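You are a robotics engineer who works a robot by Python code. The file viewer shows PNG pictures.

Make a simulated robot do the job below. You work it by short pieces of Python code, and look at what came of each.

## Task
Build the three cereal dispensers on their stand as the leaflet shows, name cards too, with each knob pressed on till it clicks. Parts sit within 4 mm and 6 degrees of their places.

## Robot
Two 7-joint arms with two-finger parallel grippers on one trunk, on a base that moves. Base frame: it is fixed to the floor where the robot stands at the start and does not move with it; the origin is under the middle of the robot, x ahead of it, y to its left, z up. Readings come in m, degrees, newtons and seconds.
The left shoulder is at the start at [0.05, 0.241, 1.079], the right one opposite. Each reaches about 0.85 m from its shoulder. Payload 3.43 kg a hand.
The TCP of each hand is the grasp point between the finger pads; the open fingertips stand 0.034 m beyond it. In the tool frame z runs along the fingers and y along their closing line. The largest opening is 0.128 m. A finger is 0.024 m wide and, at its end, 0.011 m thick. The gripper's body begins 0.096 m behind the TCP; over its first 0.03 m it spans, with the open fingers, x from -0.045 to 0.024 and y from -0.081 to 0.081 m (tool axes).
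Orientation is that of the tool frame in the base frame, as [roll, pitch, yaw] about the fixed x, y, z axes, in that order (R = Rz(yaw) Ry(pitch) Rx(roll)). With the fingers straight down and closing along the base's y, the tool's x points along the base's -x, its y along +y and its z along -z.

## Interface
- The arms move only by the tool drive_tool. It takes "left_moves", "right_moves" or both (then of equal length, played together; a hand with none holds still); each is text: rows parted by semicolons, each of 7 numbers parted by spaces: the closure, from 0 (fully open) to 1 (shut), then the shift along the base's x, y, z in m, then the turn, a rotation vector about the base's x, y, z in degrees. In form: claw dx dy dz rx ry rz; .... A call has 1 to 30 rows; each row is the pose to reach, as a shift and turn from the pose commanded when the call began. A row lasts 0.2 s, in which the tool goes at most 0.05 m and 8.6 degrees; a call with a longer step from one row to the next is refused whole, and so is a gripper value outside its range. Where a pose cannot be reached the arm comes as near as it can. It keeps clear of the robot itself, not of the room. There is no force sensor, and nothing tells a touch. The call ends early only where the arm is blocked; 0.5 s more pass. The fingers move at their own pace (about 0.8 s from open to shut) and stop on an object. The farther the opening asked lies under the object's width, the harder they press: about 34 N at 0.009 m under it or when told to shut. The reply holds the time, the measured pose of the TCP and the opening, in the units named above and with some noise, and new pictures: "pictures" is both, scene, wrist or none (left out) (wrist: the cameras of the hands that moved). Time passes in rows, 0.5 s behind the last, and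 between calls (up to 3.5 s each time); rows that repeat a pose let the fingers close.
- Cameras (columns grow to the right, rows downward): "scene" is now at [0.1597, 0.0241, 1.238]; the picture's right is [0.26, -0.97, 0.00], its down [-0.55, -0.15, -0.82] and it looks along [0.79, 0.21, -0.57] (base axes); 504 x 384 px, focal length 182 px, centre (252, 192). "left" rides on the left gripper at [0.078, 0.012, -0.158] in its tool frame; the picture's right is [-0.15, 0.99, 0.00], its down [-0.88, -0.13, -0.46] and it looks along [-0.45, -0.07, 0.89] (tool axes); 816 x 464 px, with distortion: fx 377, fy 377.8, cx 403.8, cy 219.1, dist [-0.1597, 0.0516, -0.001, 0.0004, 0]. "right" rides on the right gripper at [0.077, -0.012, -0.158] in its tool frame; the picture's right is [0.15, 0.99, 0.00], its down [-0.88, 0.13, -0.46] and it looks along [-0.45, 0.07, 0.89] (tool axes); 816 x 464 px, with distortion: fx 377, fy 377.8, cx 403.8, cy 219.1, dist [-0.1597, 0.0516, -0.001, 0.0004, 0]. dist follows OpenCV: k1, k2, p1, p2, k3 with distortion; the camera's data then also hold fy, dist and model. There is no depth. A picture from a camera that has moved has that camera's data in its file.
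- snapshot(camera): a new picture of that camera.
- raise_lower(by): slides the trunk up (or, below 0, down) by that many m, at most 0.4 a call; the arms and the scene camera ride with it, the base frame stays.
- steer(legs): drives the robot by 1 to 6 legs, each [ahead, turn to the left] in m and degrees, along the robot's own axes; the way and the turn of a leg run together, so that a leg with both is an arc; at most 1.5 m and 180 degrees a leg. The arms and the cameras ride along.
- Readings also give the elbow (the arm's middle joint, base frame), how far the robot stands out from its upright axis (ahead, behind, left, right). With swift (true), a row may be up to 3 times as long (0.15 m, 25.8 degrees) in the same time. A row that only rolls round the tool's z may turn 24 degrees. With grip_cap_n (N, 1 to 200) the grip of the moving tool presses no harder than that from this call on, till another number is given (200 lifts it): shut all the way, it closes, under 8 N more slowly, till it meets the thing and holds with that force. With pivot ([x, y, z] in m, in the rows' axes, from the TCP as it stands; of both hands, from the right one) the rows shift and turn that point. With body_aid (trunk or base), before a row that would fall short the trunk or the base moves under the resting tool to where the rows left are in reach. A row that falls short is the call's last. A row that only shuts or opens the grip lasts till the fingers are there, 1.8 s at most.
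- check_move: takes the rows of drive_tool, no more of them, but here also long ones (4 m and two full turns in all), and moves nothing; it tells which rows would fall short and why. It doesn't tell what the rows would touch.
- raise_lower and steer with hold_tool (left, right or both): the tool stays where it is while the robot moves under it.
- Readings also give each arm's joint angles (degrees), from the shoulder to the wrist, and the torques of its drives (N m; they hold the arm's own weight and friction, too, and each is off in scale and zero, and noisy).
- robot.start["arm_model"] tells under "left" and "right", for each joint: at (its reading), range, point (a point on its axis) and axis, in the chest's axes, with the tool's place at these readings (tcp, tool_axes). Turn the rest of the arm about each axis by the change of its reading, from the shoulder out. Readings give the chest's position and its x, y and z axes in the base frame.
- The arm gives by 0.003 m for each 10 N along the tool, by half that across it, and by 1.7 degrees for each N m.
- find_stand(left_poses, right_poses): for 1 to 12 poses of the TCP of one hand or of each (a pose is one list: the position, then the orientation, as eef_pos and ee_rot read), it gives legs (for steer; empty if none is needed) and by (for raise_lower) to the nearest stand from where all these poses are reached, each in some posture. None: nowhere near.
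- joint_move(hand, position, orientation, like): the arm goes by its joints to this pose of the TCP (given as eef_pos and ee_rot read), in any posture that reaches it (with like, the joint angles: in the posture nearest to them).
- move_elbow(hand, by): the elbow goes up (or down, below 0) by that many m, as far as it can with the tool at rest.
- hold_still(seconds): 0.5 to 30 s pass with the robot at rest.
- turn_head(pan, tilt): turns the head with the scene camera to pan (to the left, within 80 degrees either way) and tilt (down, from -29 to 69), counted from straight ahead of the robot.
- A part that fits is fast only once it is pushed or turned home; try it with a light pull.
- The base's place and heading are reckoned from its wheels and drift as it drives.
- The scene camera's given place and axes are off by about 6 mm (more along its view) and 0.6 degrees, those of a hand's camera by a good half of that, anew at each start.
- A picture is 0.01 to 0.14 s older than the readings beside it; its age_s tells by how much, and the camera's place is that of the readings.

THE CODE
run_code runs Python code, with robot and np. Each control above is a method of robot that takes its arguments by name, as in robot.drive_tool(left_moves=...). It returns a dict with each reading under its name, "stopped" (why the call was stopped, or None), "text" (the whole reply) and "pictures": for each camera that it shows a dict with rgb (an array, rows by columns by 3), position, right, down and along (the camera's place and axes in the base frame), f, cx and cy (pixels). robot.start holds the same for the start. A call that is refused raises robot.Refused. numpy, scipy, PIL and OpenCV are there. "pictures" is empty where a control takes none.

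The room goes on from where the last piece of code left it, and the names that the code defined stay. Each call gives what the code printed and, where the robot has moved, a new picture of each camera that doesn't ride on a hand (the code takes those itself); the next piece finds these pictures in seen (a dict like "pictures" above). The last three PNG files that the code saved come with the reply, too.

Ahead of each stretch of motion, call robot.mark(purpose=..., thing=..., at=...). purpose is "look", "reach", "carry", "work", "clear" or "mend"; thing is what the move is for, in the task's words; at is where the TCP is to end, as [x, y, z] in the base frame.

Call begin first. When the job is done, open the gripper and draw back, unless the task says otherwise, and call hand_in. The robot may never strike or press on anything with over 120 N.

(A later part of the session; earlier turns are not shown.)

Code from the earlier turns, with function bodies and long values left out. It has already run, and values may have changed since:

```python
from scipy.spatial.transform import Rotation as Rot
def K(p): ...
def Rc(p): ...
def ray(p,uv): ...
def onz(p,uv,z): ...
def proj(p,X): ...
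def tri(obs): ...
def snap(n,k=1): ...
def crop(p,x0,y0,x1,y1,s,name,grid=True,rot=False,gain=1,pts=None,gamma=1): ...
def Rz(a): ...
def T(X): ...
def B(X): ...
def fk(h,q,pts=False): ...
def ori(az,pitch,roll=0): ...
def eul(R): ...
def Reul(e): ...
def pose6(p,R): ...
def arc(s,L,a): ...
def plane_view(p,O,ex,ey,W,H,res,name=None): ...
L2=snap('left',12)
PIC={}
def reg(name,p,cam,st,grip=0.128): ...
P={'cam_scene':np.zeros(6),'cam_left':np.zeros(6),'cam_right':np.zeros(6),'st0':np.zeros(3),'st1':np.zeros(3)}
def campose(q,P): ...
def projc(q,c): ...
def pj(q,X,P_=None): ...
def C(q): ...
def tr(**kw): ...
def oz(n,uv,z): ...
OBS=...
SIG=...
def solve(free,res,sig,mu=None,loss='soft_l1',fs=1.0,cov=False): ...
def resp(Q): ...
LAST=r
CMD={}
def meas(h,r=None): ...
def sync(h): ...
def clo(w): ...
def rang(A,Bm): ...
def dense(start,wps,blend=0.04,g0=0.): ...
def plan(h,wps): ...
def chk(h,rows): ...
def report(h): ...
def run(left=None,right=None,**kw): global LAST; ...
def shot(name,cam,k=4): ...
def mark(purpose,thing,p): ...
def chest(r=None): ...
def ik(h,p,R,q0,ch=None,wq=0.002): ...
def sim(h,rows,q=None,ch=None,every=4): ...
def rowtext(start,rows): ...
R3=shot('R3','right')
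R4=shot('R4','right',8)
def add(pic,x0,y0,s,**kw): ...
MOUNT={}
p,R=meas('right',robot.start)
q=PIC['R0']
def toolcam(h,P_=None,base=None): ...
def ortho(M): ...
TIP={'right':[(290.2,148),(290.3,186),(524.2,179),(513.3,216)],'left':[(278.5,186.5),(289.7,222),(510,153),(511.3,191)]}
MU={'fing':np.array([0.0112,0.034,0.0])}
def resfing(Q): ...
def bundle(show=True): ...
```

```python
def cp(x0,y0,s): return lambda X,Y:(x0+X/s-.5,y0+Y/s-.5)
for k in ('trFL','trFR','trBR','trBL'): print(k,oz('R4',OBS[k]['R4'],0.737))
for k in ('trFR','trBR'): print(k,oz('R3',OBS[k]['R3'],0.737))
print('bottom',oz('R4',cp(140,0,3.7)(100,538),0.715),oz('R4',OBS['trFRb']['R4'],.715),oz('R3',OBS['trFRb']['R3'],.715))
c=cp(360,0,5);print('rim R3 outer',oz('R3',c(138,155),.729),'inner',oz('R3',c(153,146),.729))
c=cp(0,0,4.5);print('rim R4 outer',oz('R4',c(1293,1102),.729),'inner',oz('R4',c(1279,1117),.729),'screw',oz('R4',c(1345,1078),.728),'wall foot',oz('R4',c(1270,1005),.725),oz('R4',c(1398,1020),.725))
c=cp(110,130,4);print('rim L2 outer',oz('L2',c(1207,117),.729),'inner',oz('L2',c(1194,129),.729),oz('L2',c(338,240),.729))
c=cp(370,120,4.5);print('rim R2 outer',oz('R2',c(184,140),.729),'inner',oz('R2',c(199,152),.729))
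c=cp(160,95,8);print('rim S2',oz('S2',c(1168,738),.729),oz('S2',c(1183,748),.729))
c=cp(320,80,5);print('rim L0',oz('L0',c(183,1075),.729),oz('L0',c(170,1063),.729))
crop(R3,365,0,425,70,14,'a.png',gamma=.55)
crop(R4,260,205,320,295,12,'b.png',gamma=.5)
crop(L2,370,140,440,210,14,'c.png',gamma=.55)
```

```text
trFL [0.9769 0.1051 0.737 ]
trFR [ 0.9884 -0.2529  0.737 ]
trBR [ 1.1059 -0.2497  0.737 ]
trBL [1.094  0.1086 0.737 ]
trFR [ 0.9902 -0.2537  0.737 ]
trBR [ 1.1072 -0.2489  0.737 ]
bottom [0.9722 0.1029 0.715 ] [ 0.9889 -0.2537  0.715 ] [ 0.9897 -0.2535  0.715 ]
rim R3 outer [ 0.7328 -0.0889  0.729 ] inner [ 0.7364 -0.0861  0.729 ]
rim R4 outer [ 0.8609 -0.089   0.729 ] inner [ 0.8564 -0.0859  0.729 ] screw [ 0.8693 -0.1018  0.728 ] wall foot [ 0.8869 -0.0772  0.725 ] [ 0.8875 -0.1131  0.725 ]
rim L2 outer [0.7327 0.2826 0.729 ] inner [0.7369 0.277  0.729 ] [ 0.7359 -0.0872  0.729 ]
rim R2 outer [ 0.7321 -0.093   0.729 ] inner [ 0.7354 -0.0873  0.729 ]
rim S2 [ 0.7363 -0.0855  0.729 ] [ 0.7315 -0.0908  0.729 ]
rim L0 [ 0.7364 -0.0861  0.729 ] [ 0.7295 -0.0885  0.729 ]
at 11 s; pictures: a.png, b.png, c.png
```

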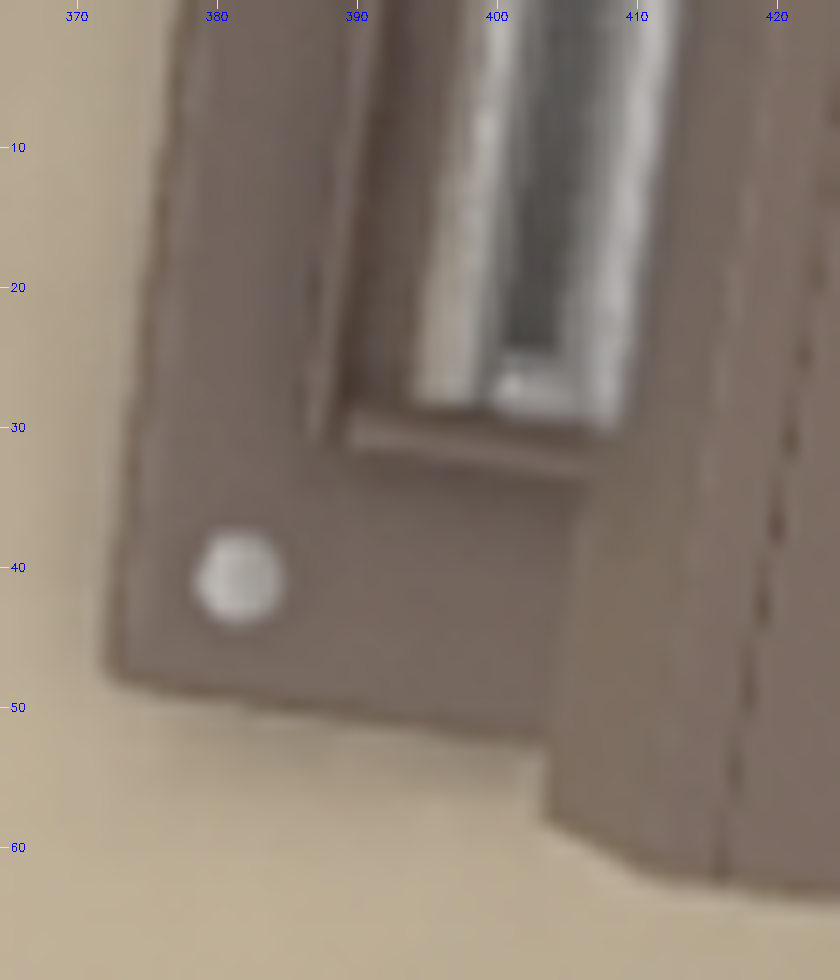

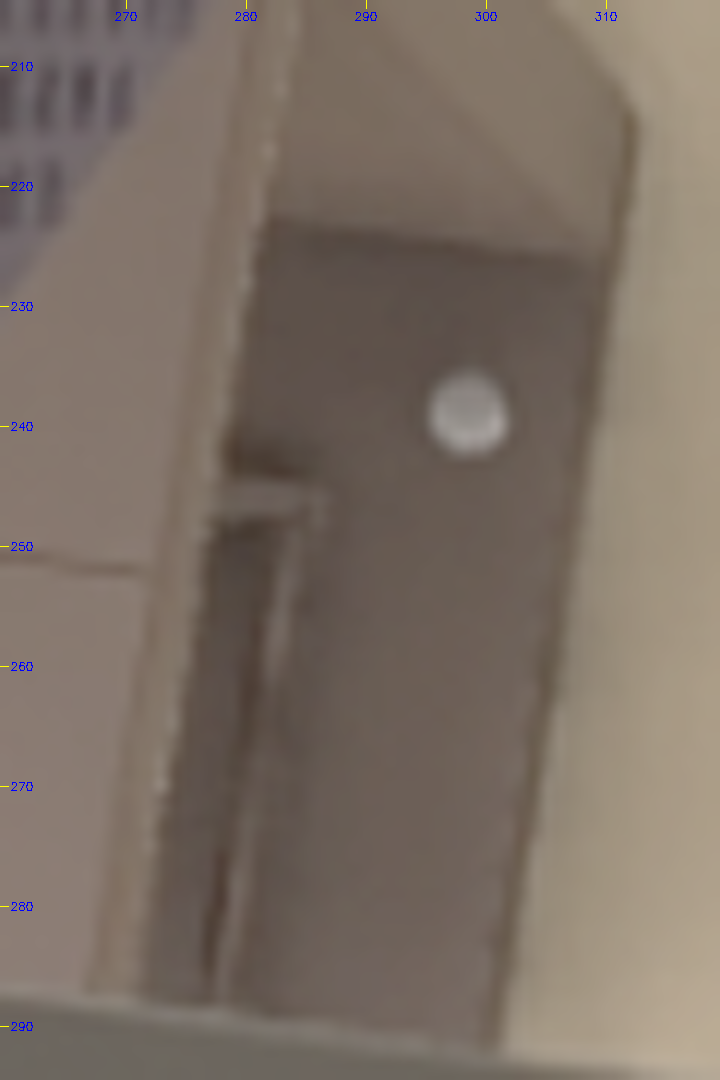

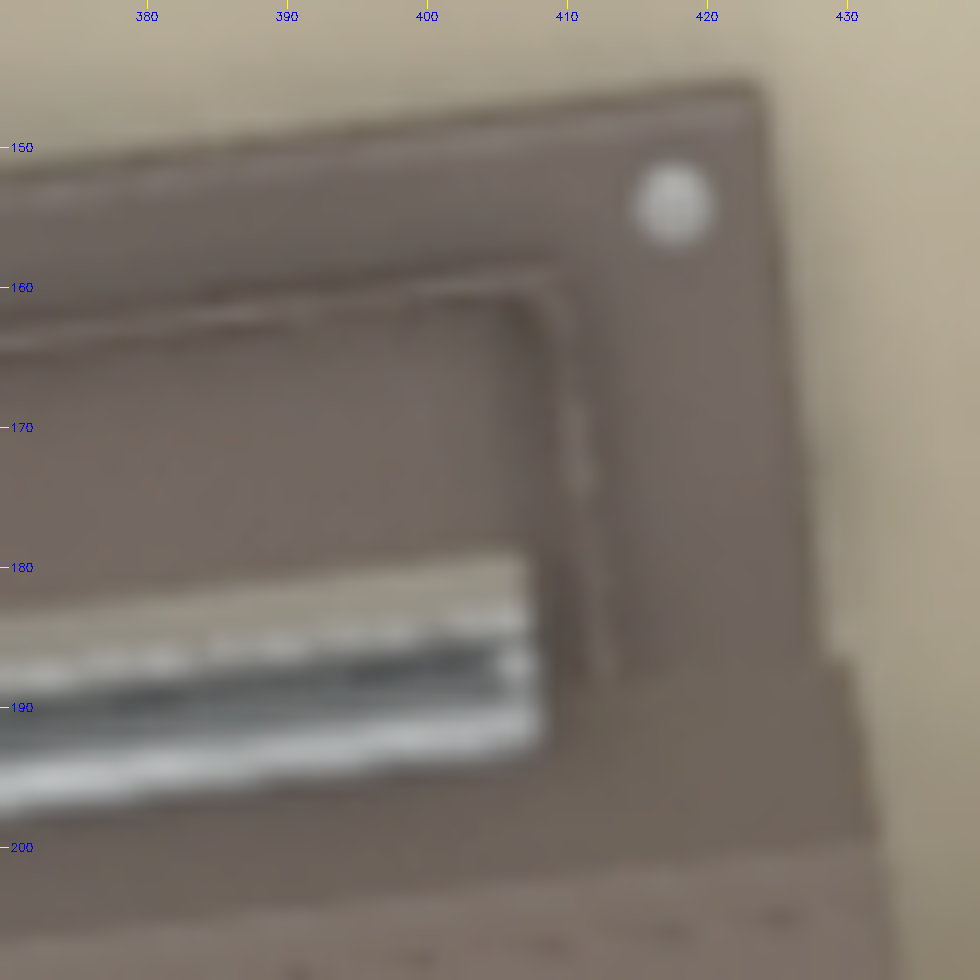

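```python
def exact(h,q):
    "tool pose from the (less noisy) camera pose of a picture"
    o,R=MOUNT[h];Rt=q['R0']@R.T;return q['o0']-Rt@o,Rt
for n in ('R4',): 
    p,R=exact('right',PIC[n]);print(p-CMD['right'][0],Rot.from_matrix(CMD['right'][1].T@R).as_rotvec(degrees=True))
Rg=ori(1.85,55)
rows=plan('right',[((0.975,-0.252,0.83),Rg,dict(g=clo(0.045)))])
sim('right',rows);chk('right',rows)
chk('right',plan('right',[((0.975,-0.252,0.83),Rg),((1.0,-0.252,0.7547),Rg)]))
mark('reach','drip tray',(1.0,-0.252,0.755))
run(right=rows)
shot('R5','right',8);crop(PIC['R5'],0,0,816,464,2,'a.png',gamma=.8)
p,R=exact('right',PIC['R5']);print(p-CMD['right'][0],Rot.from_matrix(CMD['right'][1].T@R).as_rotvec(degrees=True))
```

```text
[-0.0009 -0.0002 -0.0011] [ 0.295   0.0052 -0.1623]
0 [ 0.879 -0.217  0.988] [ 127.   47. -125.   92.  -93.   55.   47.] err 0.0 elbow [ 0.487 -0.385  1.202]
4 [ 0.956 -0.245  0.862] [ 105.   39. -124.   68.  -88.   41.   33.] err 0.0 elbow [ 0.547 -0.348  1.135]
5 [ 0.975 -0.252  0.83 ] [  99.   35. -122.   58.  -85.   39.   26.] err 0.0 elbow [ 0.562 -0.332  1.109]
6 rows: every row is in reach
8 rows: every row is in reach
right at [ 0.9756 -0.2491  0.8308] err mm [0.6 2.9 0.8] deg(tool) [ 0.13 -0.3  -0.04] w 0.0452 
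   q [99.3, 35.0, -121.8, 57.9, -83.4, 39.7, 25.4] tq [13.79, -0.26, 4.24, -2.21, -0.19, -0.46, 0.21] elbow [ 0.562  -0.3288  1.1095] chest z 1.0773 stopped: None
[0.     0.0025 0.0003] [ 0.2288 -0.3562 -0.1348]
at 13 s; pictures: scene, a.png
```

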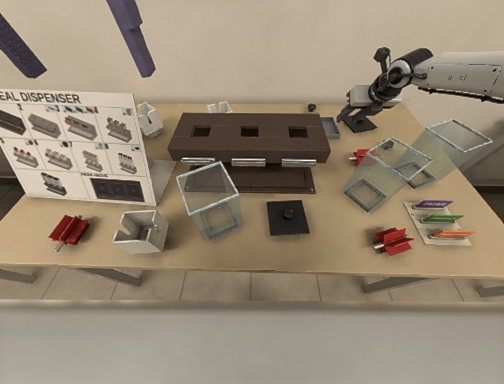

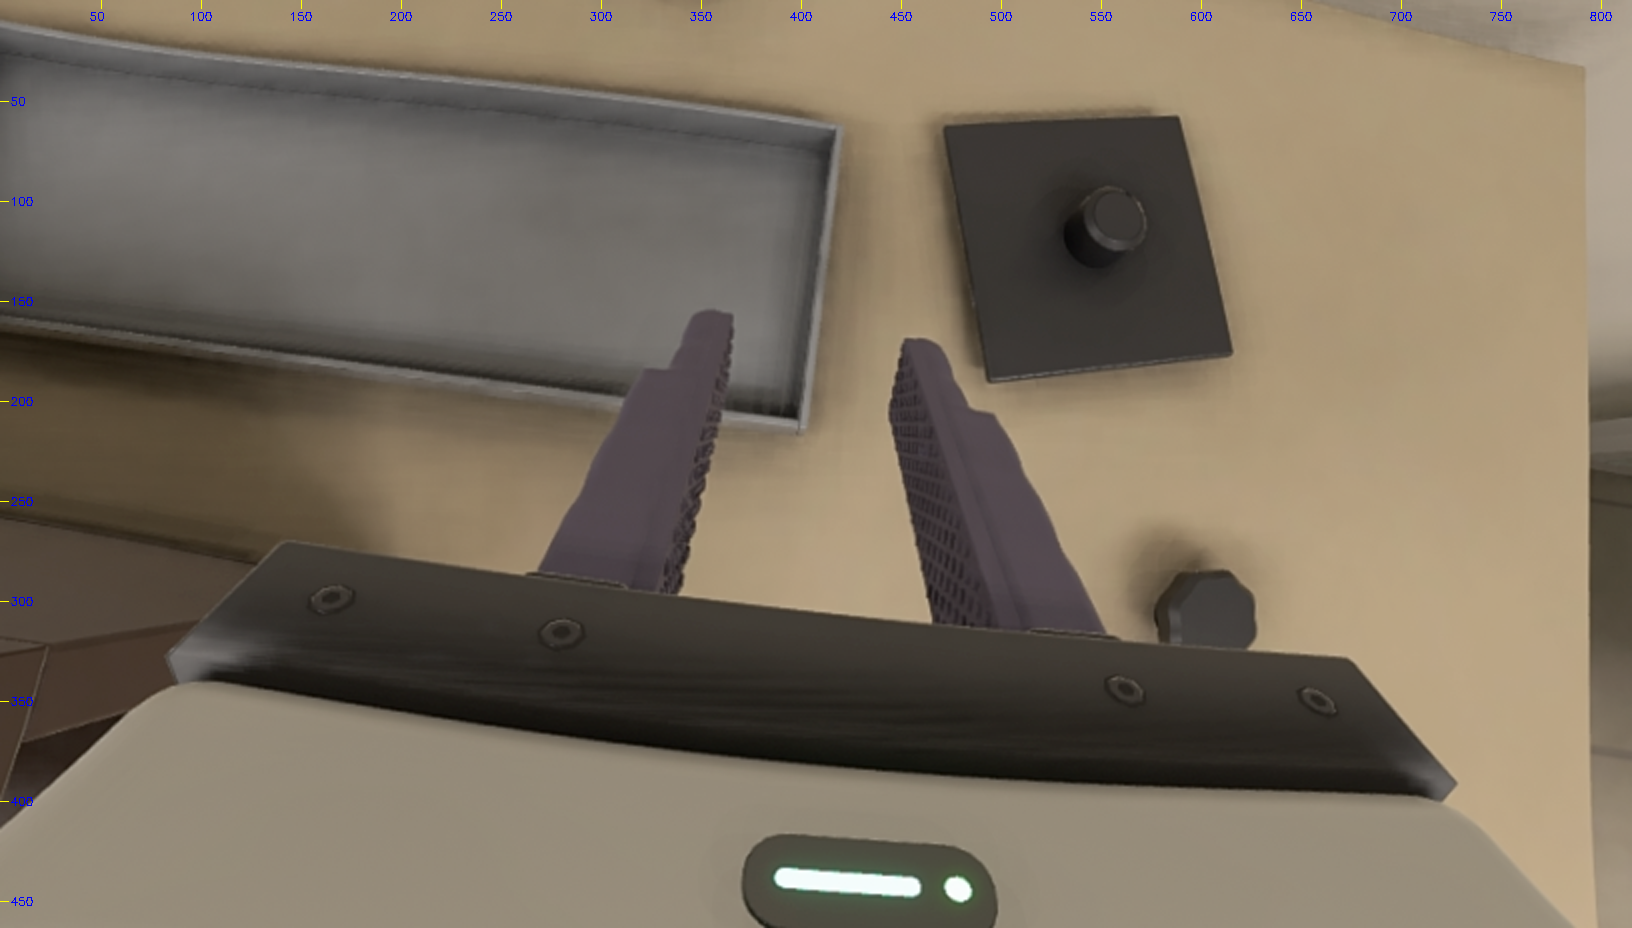

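```python
add('R5',0,0,2,trBR=(843,127),trFR=(806,423),lid2BL=(943,127),lid2BR=(1179,116),lid2FR=(1234,352),lid2FL=(988,380),tabBR=(1585,66))
add('R4',0,0,2,tabBR=(1329,113))
crop(PIC['R5'],340,40,640,230,5,'a.png',gamma=.7)
bundle(False)
for k in ('trBR','trFR','lid2BL','lid2BR','lid2FR','lid2FL','tabBR','scrR','topFR'): print(k,*tr(**OBS[k]))
```

```text
cam_scene [-0.0002  0.0045  0.0066  0.0153 -0.0088  0.0007] [0.001  0.0012 0.0009 0.002  0.0016 0.0015]
cam_left [ 0.0039 -0.0003 -0.0011  0.0021  0.0038  0.0019] [0.0005 0.0006 0.0007 0.0017 0.0017 0.0014]
cam_right [-0.0005  0.0012  0.0013 -0.0038 -0.0036  0.0052] [0.0003 0.0005 0.0007 0.0011 0.0009 0.0011]
fing [0.0112 0.034  0.0002] [0.0001 0.0005 0.0003]
st0 [-0.0049  0.0009  0.0035] [0.0007 0.0007 0.0015]
finger res [-0.1 -0.3 -0.7  0.6 -0.   0.3  0.2 -0.7  0.4 -0.3  0.1 -0.4 -0.1  0.4 -0.4  0.7]
trBR [ 1.1074 -0.2492  0.7352] [-0.3 -0.3 -0.7 -0.1  0.1 -0.1  0.3 -0.7]
trFR [ 0.9883 -0.252   0.7396] [-0.3 -0.8 -0.1 -0.5  0.4  0.1 -0.4 -0.1]
lid2BL [ 1.1168 -0.2889  0.7324] [-0.  -0.2 -0.  -0.2  0.1 -0.   0.1  0.2]
lid2BR [ 1.1521 -0.3944  0.7255] [ 0.1  0.  -0.  -0.  -0.2  0.1]
lid2FR [ 1.0481 -0.4218  0.7296] [ 0.   0.2  0.1 -0.  -0.6 -0.4]
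lid2FL [ 1.0172 -0.3203  0.7292] [ 0.6  0.5 -0.6 -0.1  1.5  0.9]
tabBR [ 1.2485 -0.6323  0.7114] [-0.  0.  0. -0.]
scrR [ 0.7268 -0.1024  0.7284] [ 0.3 -0.  -0.   0.1  0.  -0.3  0.  -0.2  0.5  0.2  0.2 -0.1 -0.4 -0.2]
topFR [ 0.74   -0.1136  0.8791] [ 0.1  0.7  0.3 -0.4 -0.8  0.9  1.2  0.4  0.1 -0.5]
at 13 s; pictures: a.png
```

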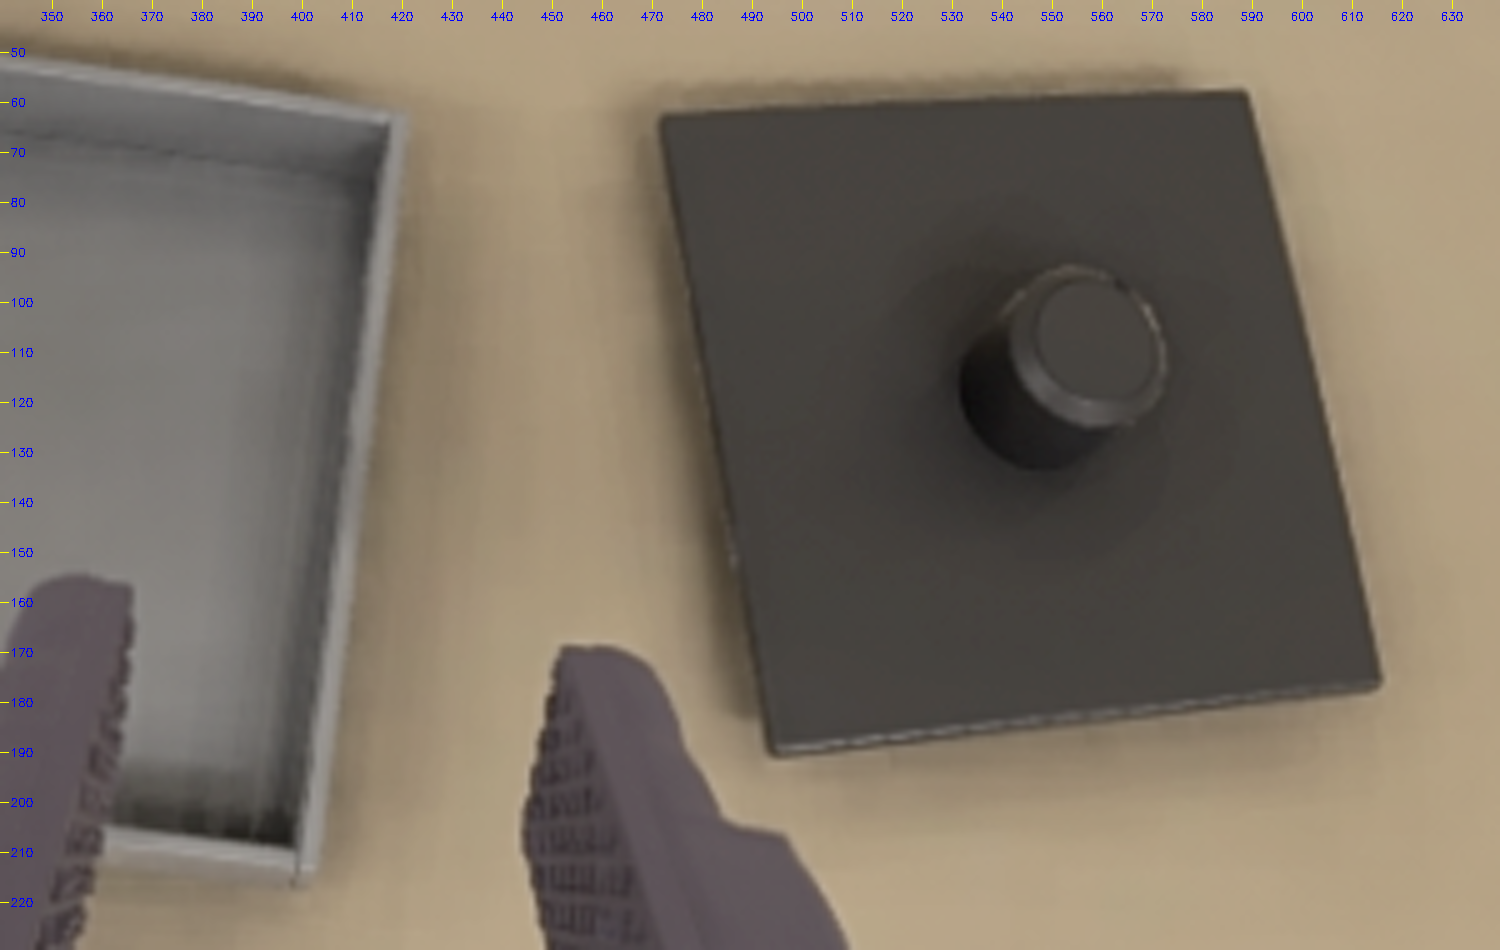

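```python
pg=np.array([1.000,-0.2515,0.7547])
run(right=plan('right',[(pg+[-0.004,0,0.025],Rg,dict(v=0.03,g=clo(0.03))),(pg,Rg,dict(v=0.012)),(pg,Rg,dict(n=0.9,g=clo(0.03)))]))
shot('R6','right',4);p,R=exact('right',PIC['R6']);print(p-pg)
crop(PIC['R6'],200,0,620,300,3.5,'a.png',gamma=.7)
```

```text
right at [ 1.0004 -0.2521  0.7585] err mm [ 0.4 -0.6  3.8] deg(tool) [0.17 0.   0.04] w 0.0302 
   q [85.9, 26.9, -116.0, 38.6, -77.6, 35.6, 13.3] tq [11.63, 0.13, 2.6, -1.06, -0.07, -0.18, 0.21] elbow [ 0.5851 -0.2888  1.0491] chest z 1.0769 stopped: None
[0.0011 0.0006 0.0044]
at 14 s; pictures: scene, a.png
```

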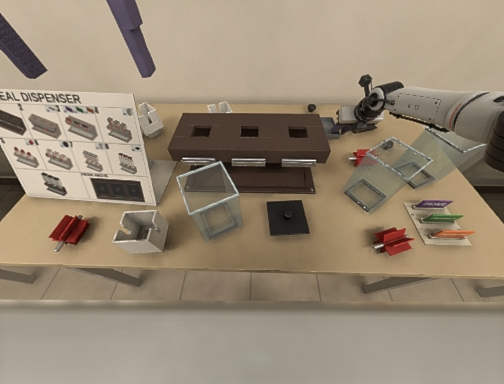

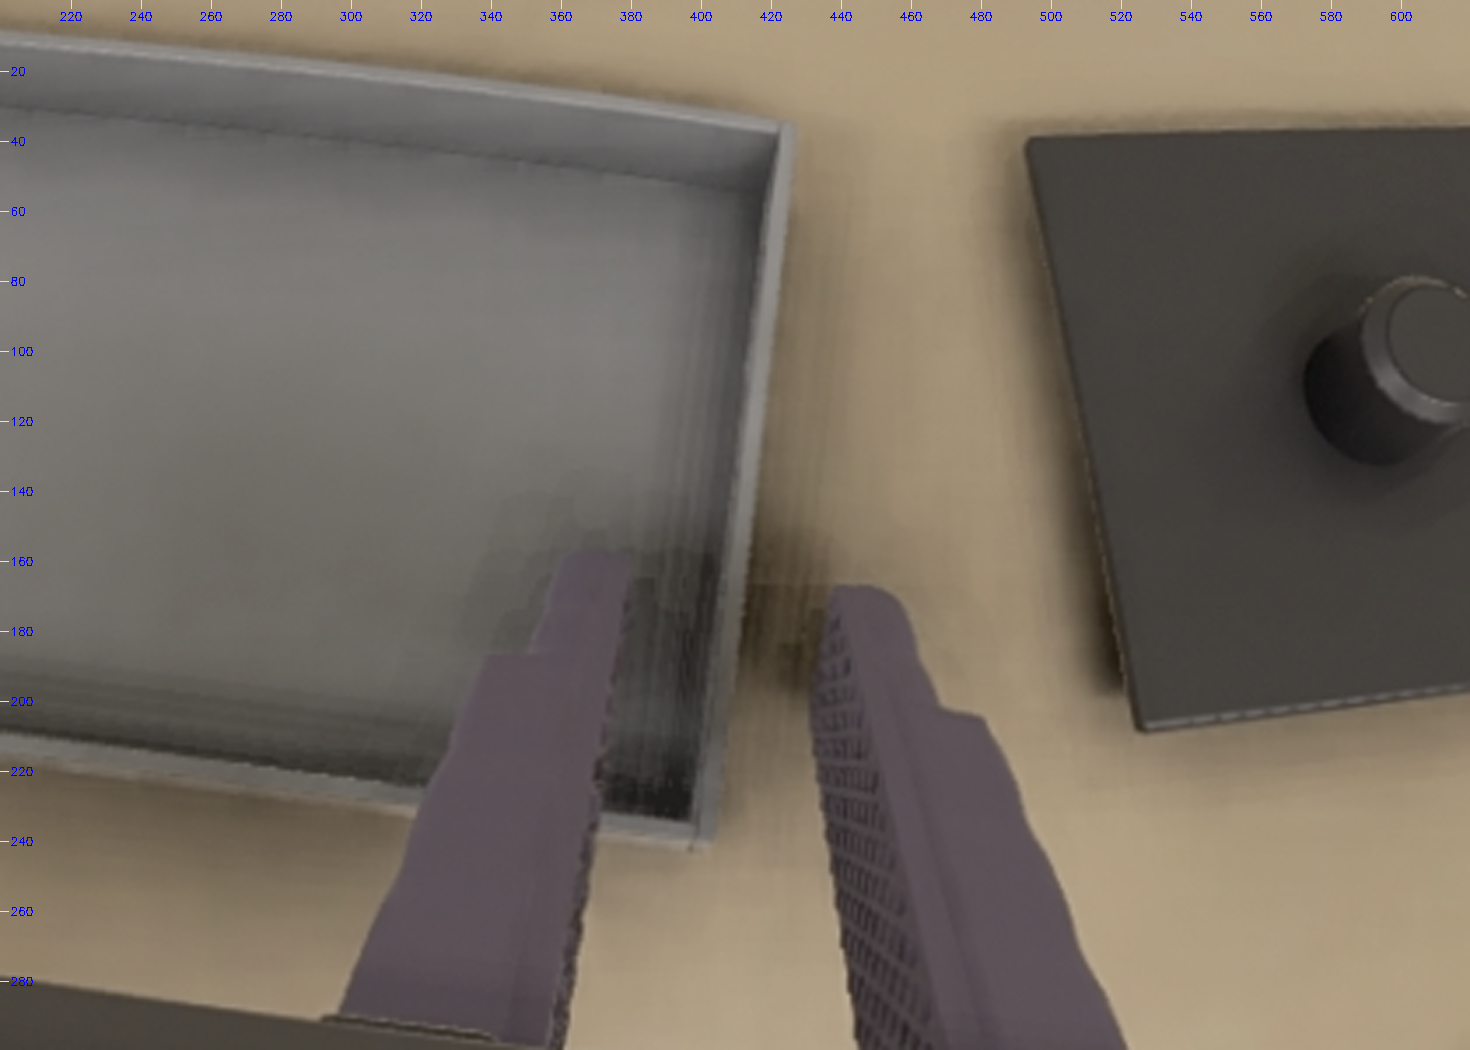

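```python
add('R6',200,0,3.5,trBR=(795,122),trFR=(714,838),lid2BL=(1025,139),lid2FL=(1139,726),trFloor=(745,192))
add('R5',340,40,5,trBR=(410,115),trFR=(318,869),lid2BL=(659,116),lid2BR=(1248,90),lid2FL=(768,750),lid2FR=(1384,681),trFloor=(368,178))
add('R4',140,0,3.7,trFloor=(1076,325))
bundle(False)
for k in ('trBR','trFR','trFloor','lid2BL','lid2BR','lid2FR','lid2FL','tabBR','scrR','topFR'): print(k,*tr(**OBS[k]))
q=shot('tmp','right',1);print(exact('right',q)[0]-pg)
Sx=shot('S6','scene',4);crop(Sx,300,60,504,200,7,'a.png',gamma=.8)
crop(PIC['R6'],330,130,500,260,9,'b.png',gamma=.6)
```

```text
cam_scene [ 0.      0.0044  0.0065  0.0152 -0.0093  0.0007] [0.001  0.0012 0.0009 0.002  0.0016 0.0015]
cam_left [ 0.0039 -0.0001 -0.0011  0.0026  0.0039  0.0019] [0.0005 0.0006 0.0007 0.0017 0.0017 0.0014]
cam_right [-0.0006  0.0016  0.0014 -0.0028 -0.0033  0.0053] [0.0003 0.0004 0.0007 0.001  0.0008 0.0011]
fing [0.0112 0.0339 0.0001] [0.0001 0.0005 0.0003]
st0 [-0.0049  0.0008  0.0036] [0.0007 0.0007 0.0015]
finger res [-0.1 -0.4 -0.7  0.5  0.   0.2  0.3 -0.7  0.4 -0.3  0.1 -0.4 -0.1  0.4 -0.4  0.7]
trBR [ 1.1087 -0.2492  0.7347] [-0.3 -0.5 -0.4 -0.2 -0.  -0.1  0.2 -0.6  0.7  1.9]
trFR [ 0.9882 -0.2522  0.7398] [-0.1 -0.4 -0.3 -0.3  0.5  0.1 -0.5 -1.6 -1.4  0.3]
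trFloor [ 1.1051 -0.2434  0.718 ] [ 1.5  0.7 -1.4 -0.1  0.2 -0.2]
lid2BL [ 1.1177 -0.289   0.7317] [-0.  -0.2  0.  -0.2  0.  -0.   0.1  0.5  0.2 -0.1]
lid2BR [ 1.1533 -0.3949  0.7247] [ 0.1  0.  -0.  -0.  -0.1  0.1]
lid2FR [ 1.0487 -0.4219  0.7292] [-0.1  0.2  0.1 -0.  -0.4 -0.5]
lid2FL [ 1.0178 -0.32    0.7287] [ 0.3  0.5 -0.7 -0.1  1.8  0.8  1.1  0.6]
tabBR [ 1.25   -0.6333  0.7108] [-0.  0.  0. -0.]
scrR [ 0.7269 -0.1024  0.7284] [ 0.3 -0.  -0.   0.1  0.  -0.2  0.  -0.2  0.5  0.2  0.2 -0.1 -0.5 -0.2]
topFR [ 0.7401 -0.1137  0.8791] [ 0.1  0.7  0.3 -0.4 -0.8  0.9  1.2  0.4  0.1 -0.6]
[0.0011 0.0006 0.0044]
at 14 s; pictures: a.png, b.png
```

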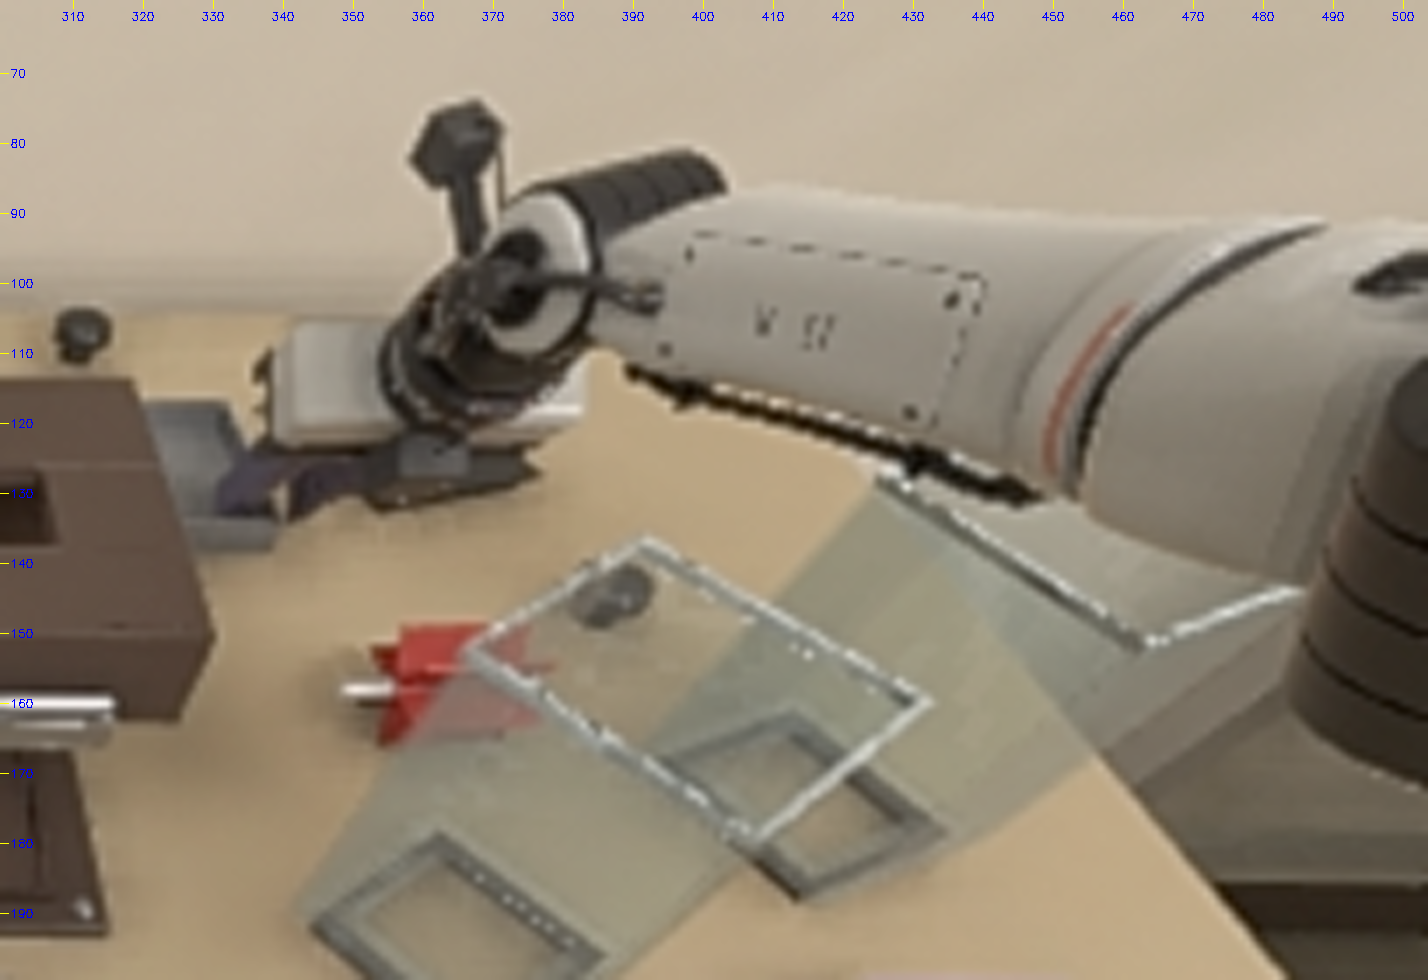

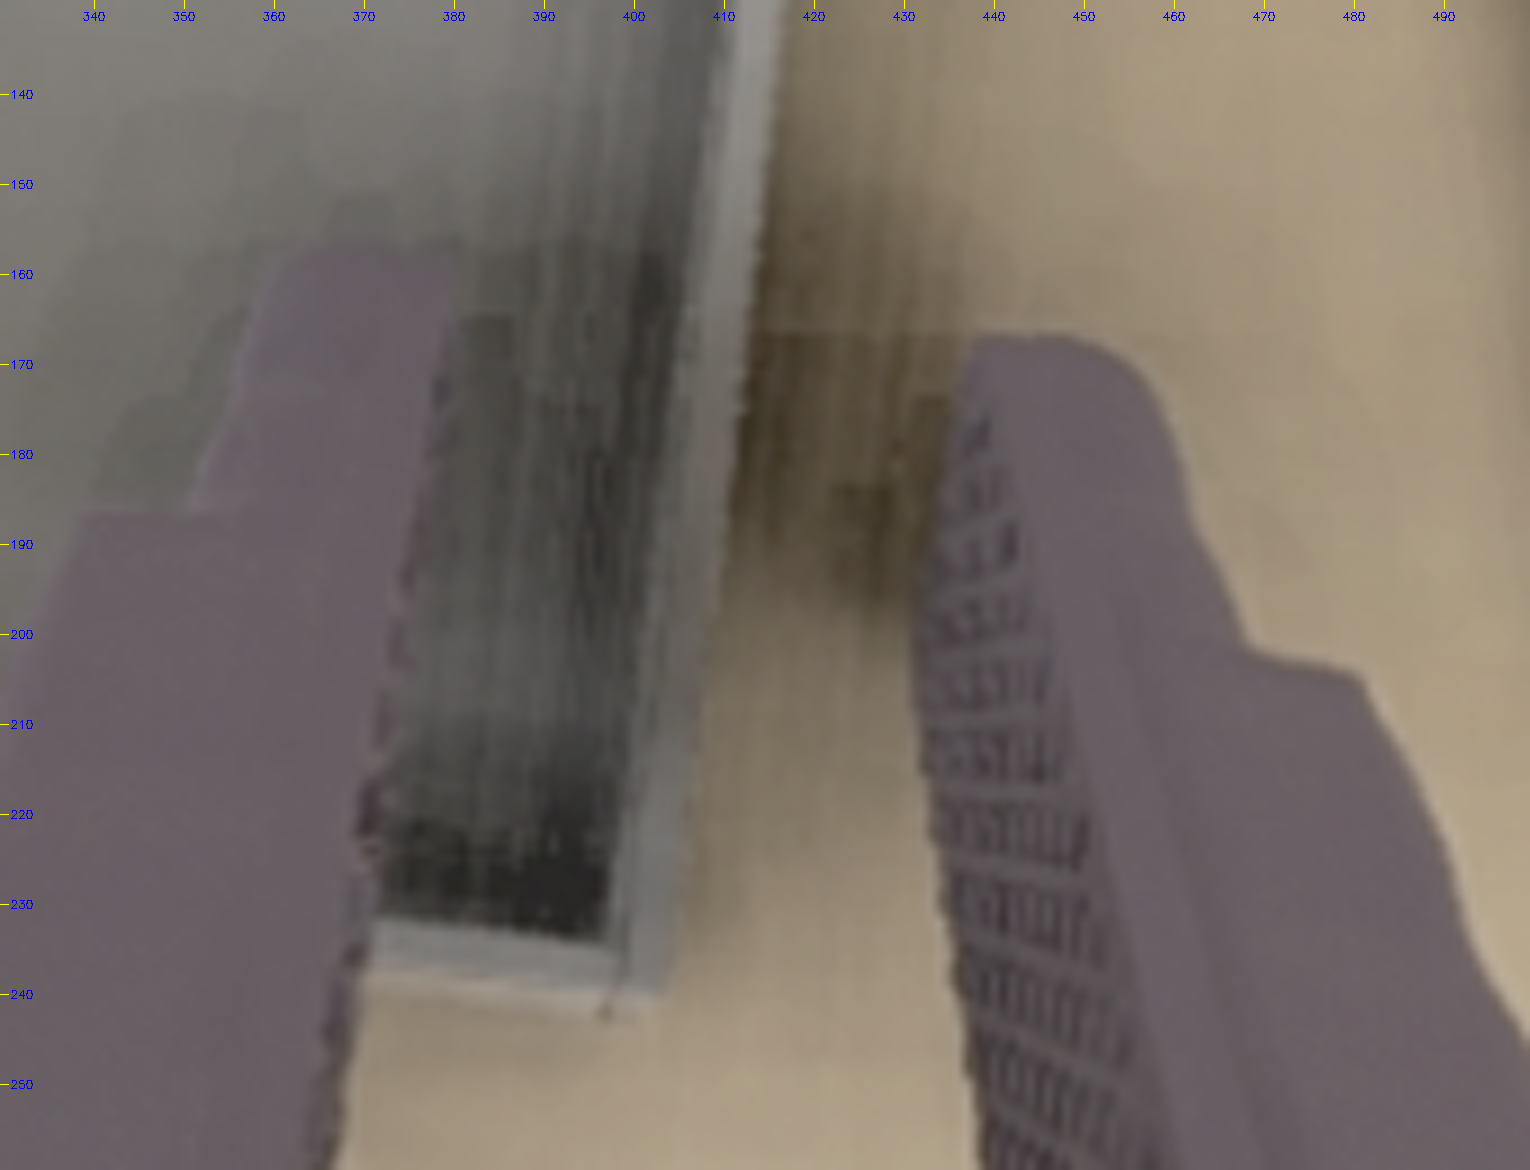

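```python
def where(h):
    q=shot('tmp',h,1);p,R=exact(h,q)
    print(h,'exact',p,'err mm',np.round(1000*(p-CMD[h][0]),1),'deg(table)',np.round(Rot.from_matrix(R@CMD[h][1].T).as_rotvec(degrees=True),2),'t',LAST['clock']);return p,R
run(right=[(pg,Rg,clo(0.016))])
where('right')
```

```text
right at [ 1.0021 -0.2505  0.7583] err mm [2.1 1.  3.6] deg(tool) [ 0.23  0.3  -0.04] w 0.0167 
   q [85.9, 26.9, -116.1, 38.8, -77.8, 35.2, 13.6] tq [10.86, 0.52, 2.46, -2.2, -0.11, 0.2, 0.1] elbow [ 0.5851 -0.2888  1.0491] chest z 1.0767 stopped: None
right exact [ 1.001  -0.2509  0.7584] err mm [1.  0.6 3.7] deg(table) [ 0.19 -0.3   0.28] t 14.8
at 15 s; pictures: scene
```

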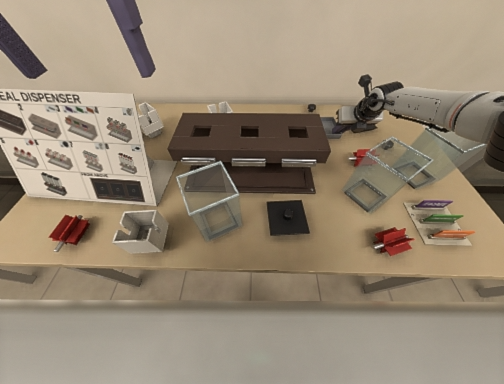

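```python
pg=np.array([1.000,-0.2512,0.759])
run(right=[(pg,Rg,clo(0.012)),(pg,Rg,1.0)])
shot('R7','right',3);where('right')
mark('carry','drip tray',(0.75,-0.085,0.77))
run(right=plan('right',[(pg+[0,0,0.012],Rg,dict(v=0.006)),(pg+[0,0,0.055],Rg,dict(v=0.02))]))
shot('R8','right',6);where('right')
crop(PIC['R7'],0,0,816,330,2,'a.png',gamma=.8);crop(PIC['R8'],0,0,816,330,2,'b.png',gamma=.8)
```

```text
right at [ 1.     -0.2513  0.7588] err mm [-0.  -0.1 -0.2] deg(tool) [-0.17 -0.2  -0.04] w 0.0025 
   q [86.5, 27.4, -116.9, 40.1, -78.6, 35.4, 14.9] tq [14.09, -0.19, 3.85, -2.02, 0.07, -0.39, 0.05] elbow [ 0.5817 -0.2902  1.0507] chest z 1.0766 stopped: None
right exact [ 0.9999 -0.2515  0.7586] err mm [-0.1 -0.3 -0.4] deg(table) [-0.18  0.02  0.09] t 15.5
right at [ 1.0013 -0.2514  0.8139] err mm [ 1.3 -0.2 -0.1] deg(tool) [-0.11  0.   -0.12] w 0.0028 
   q [93.1, 29.7, -117.2, 45.3, -80.0, 40.1, 17.6] tq [15.92, 0.03, 5.06, -2.28, 0.4, -0.76, 0.34] elbow [ 0.5803 -0.3035  1.0822] chest z 1.0767 stopped: None
right exact [ 1.0004 -0.2518  0.8137] err mm [ 0.4 -0.6 -0.3] deg(table) [-0.15 -0.05 -0.07] t 17.0
at 17 s; pictures: scene, a.png, b.png
```

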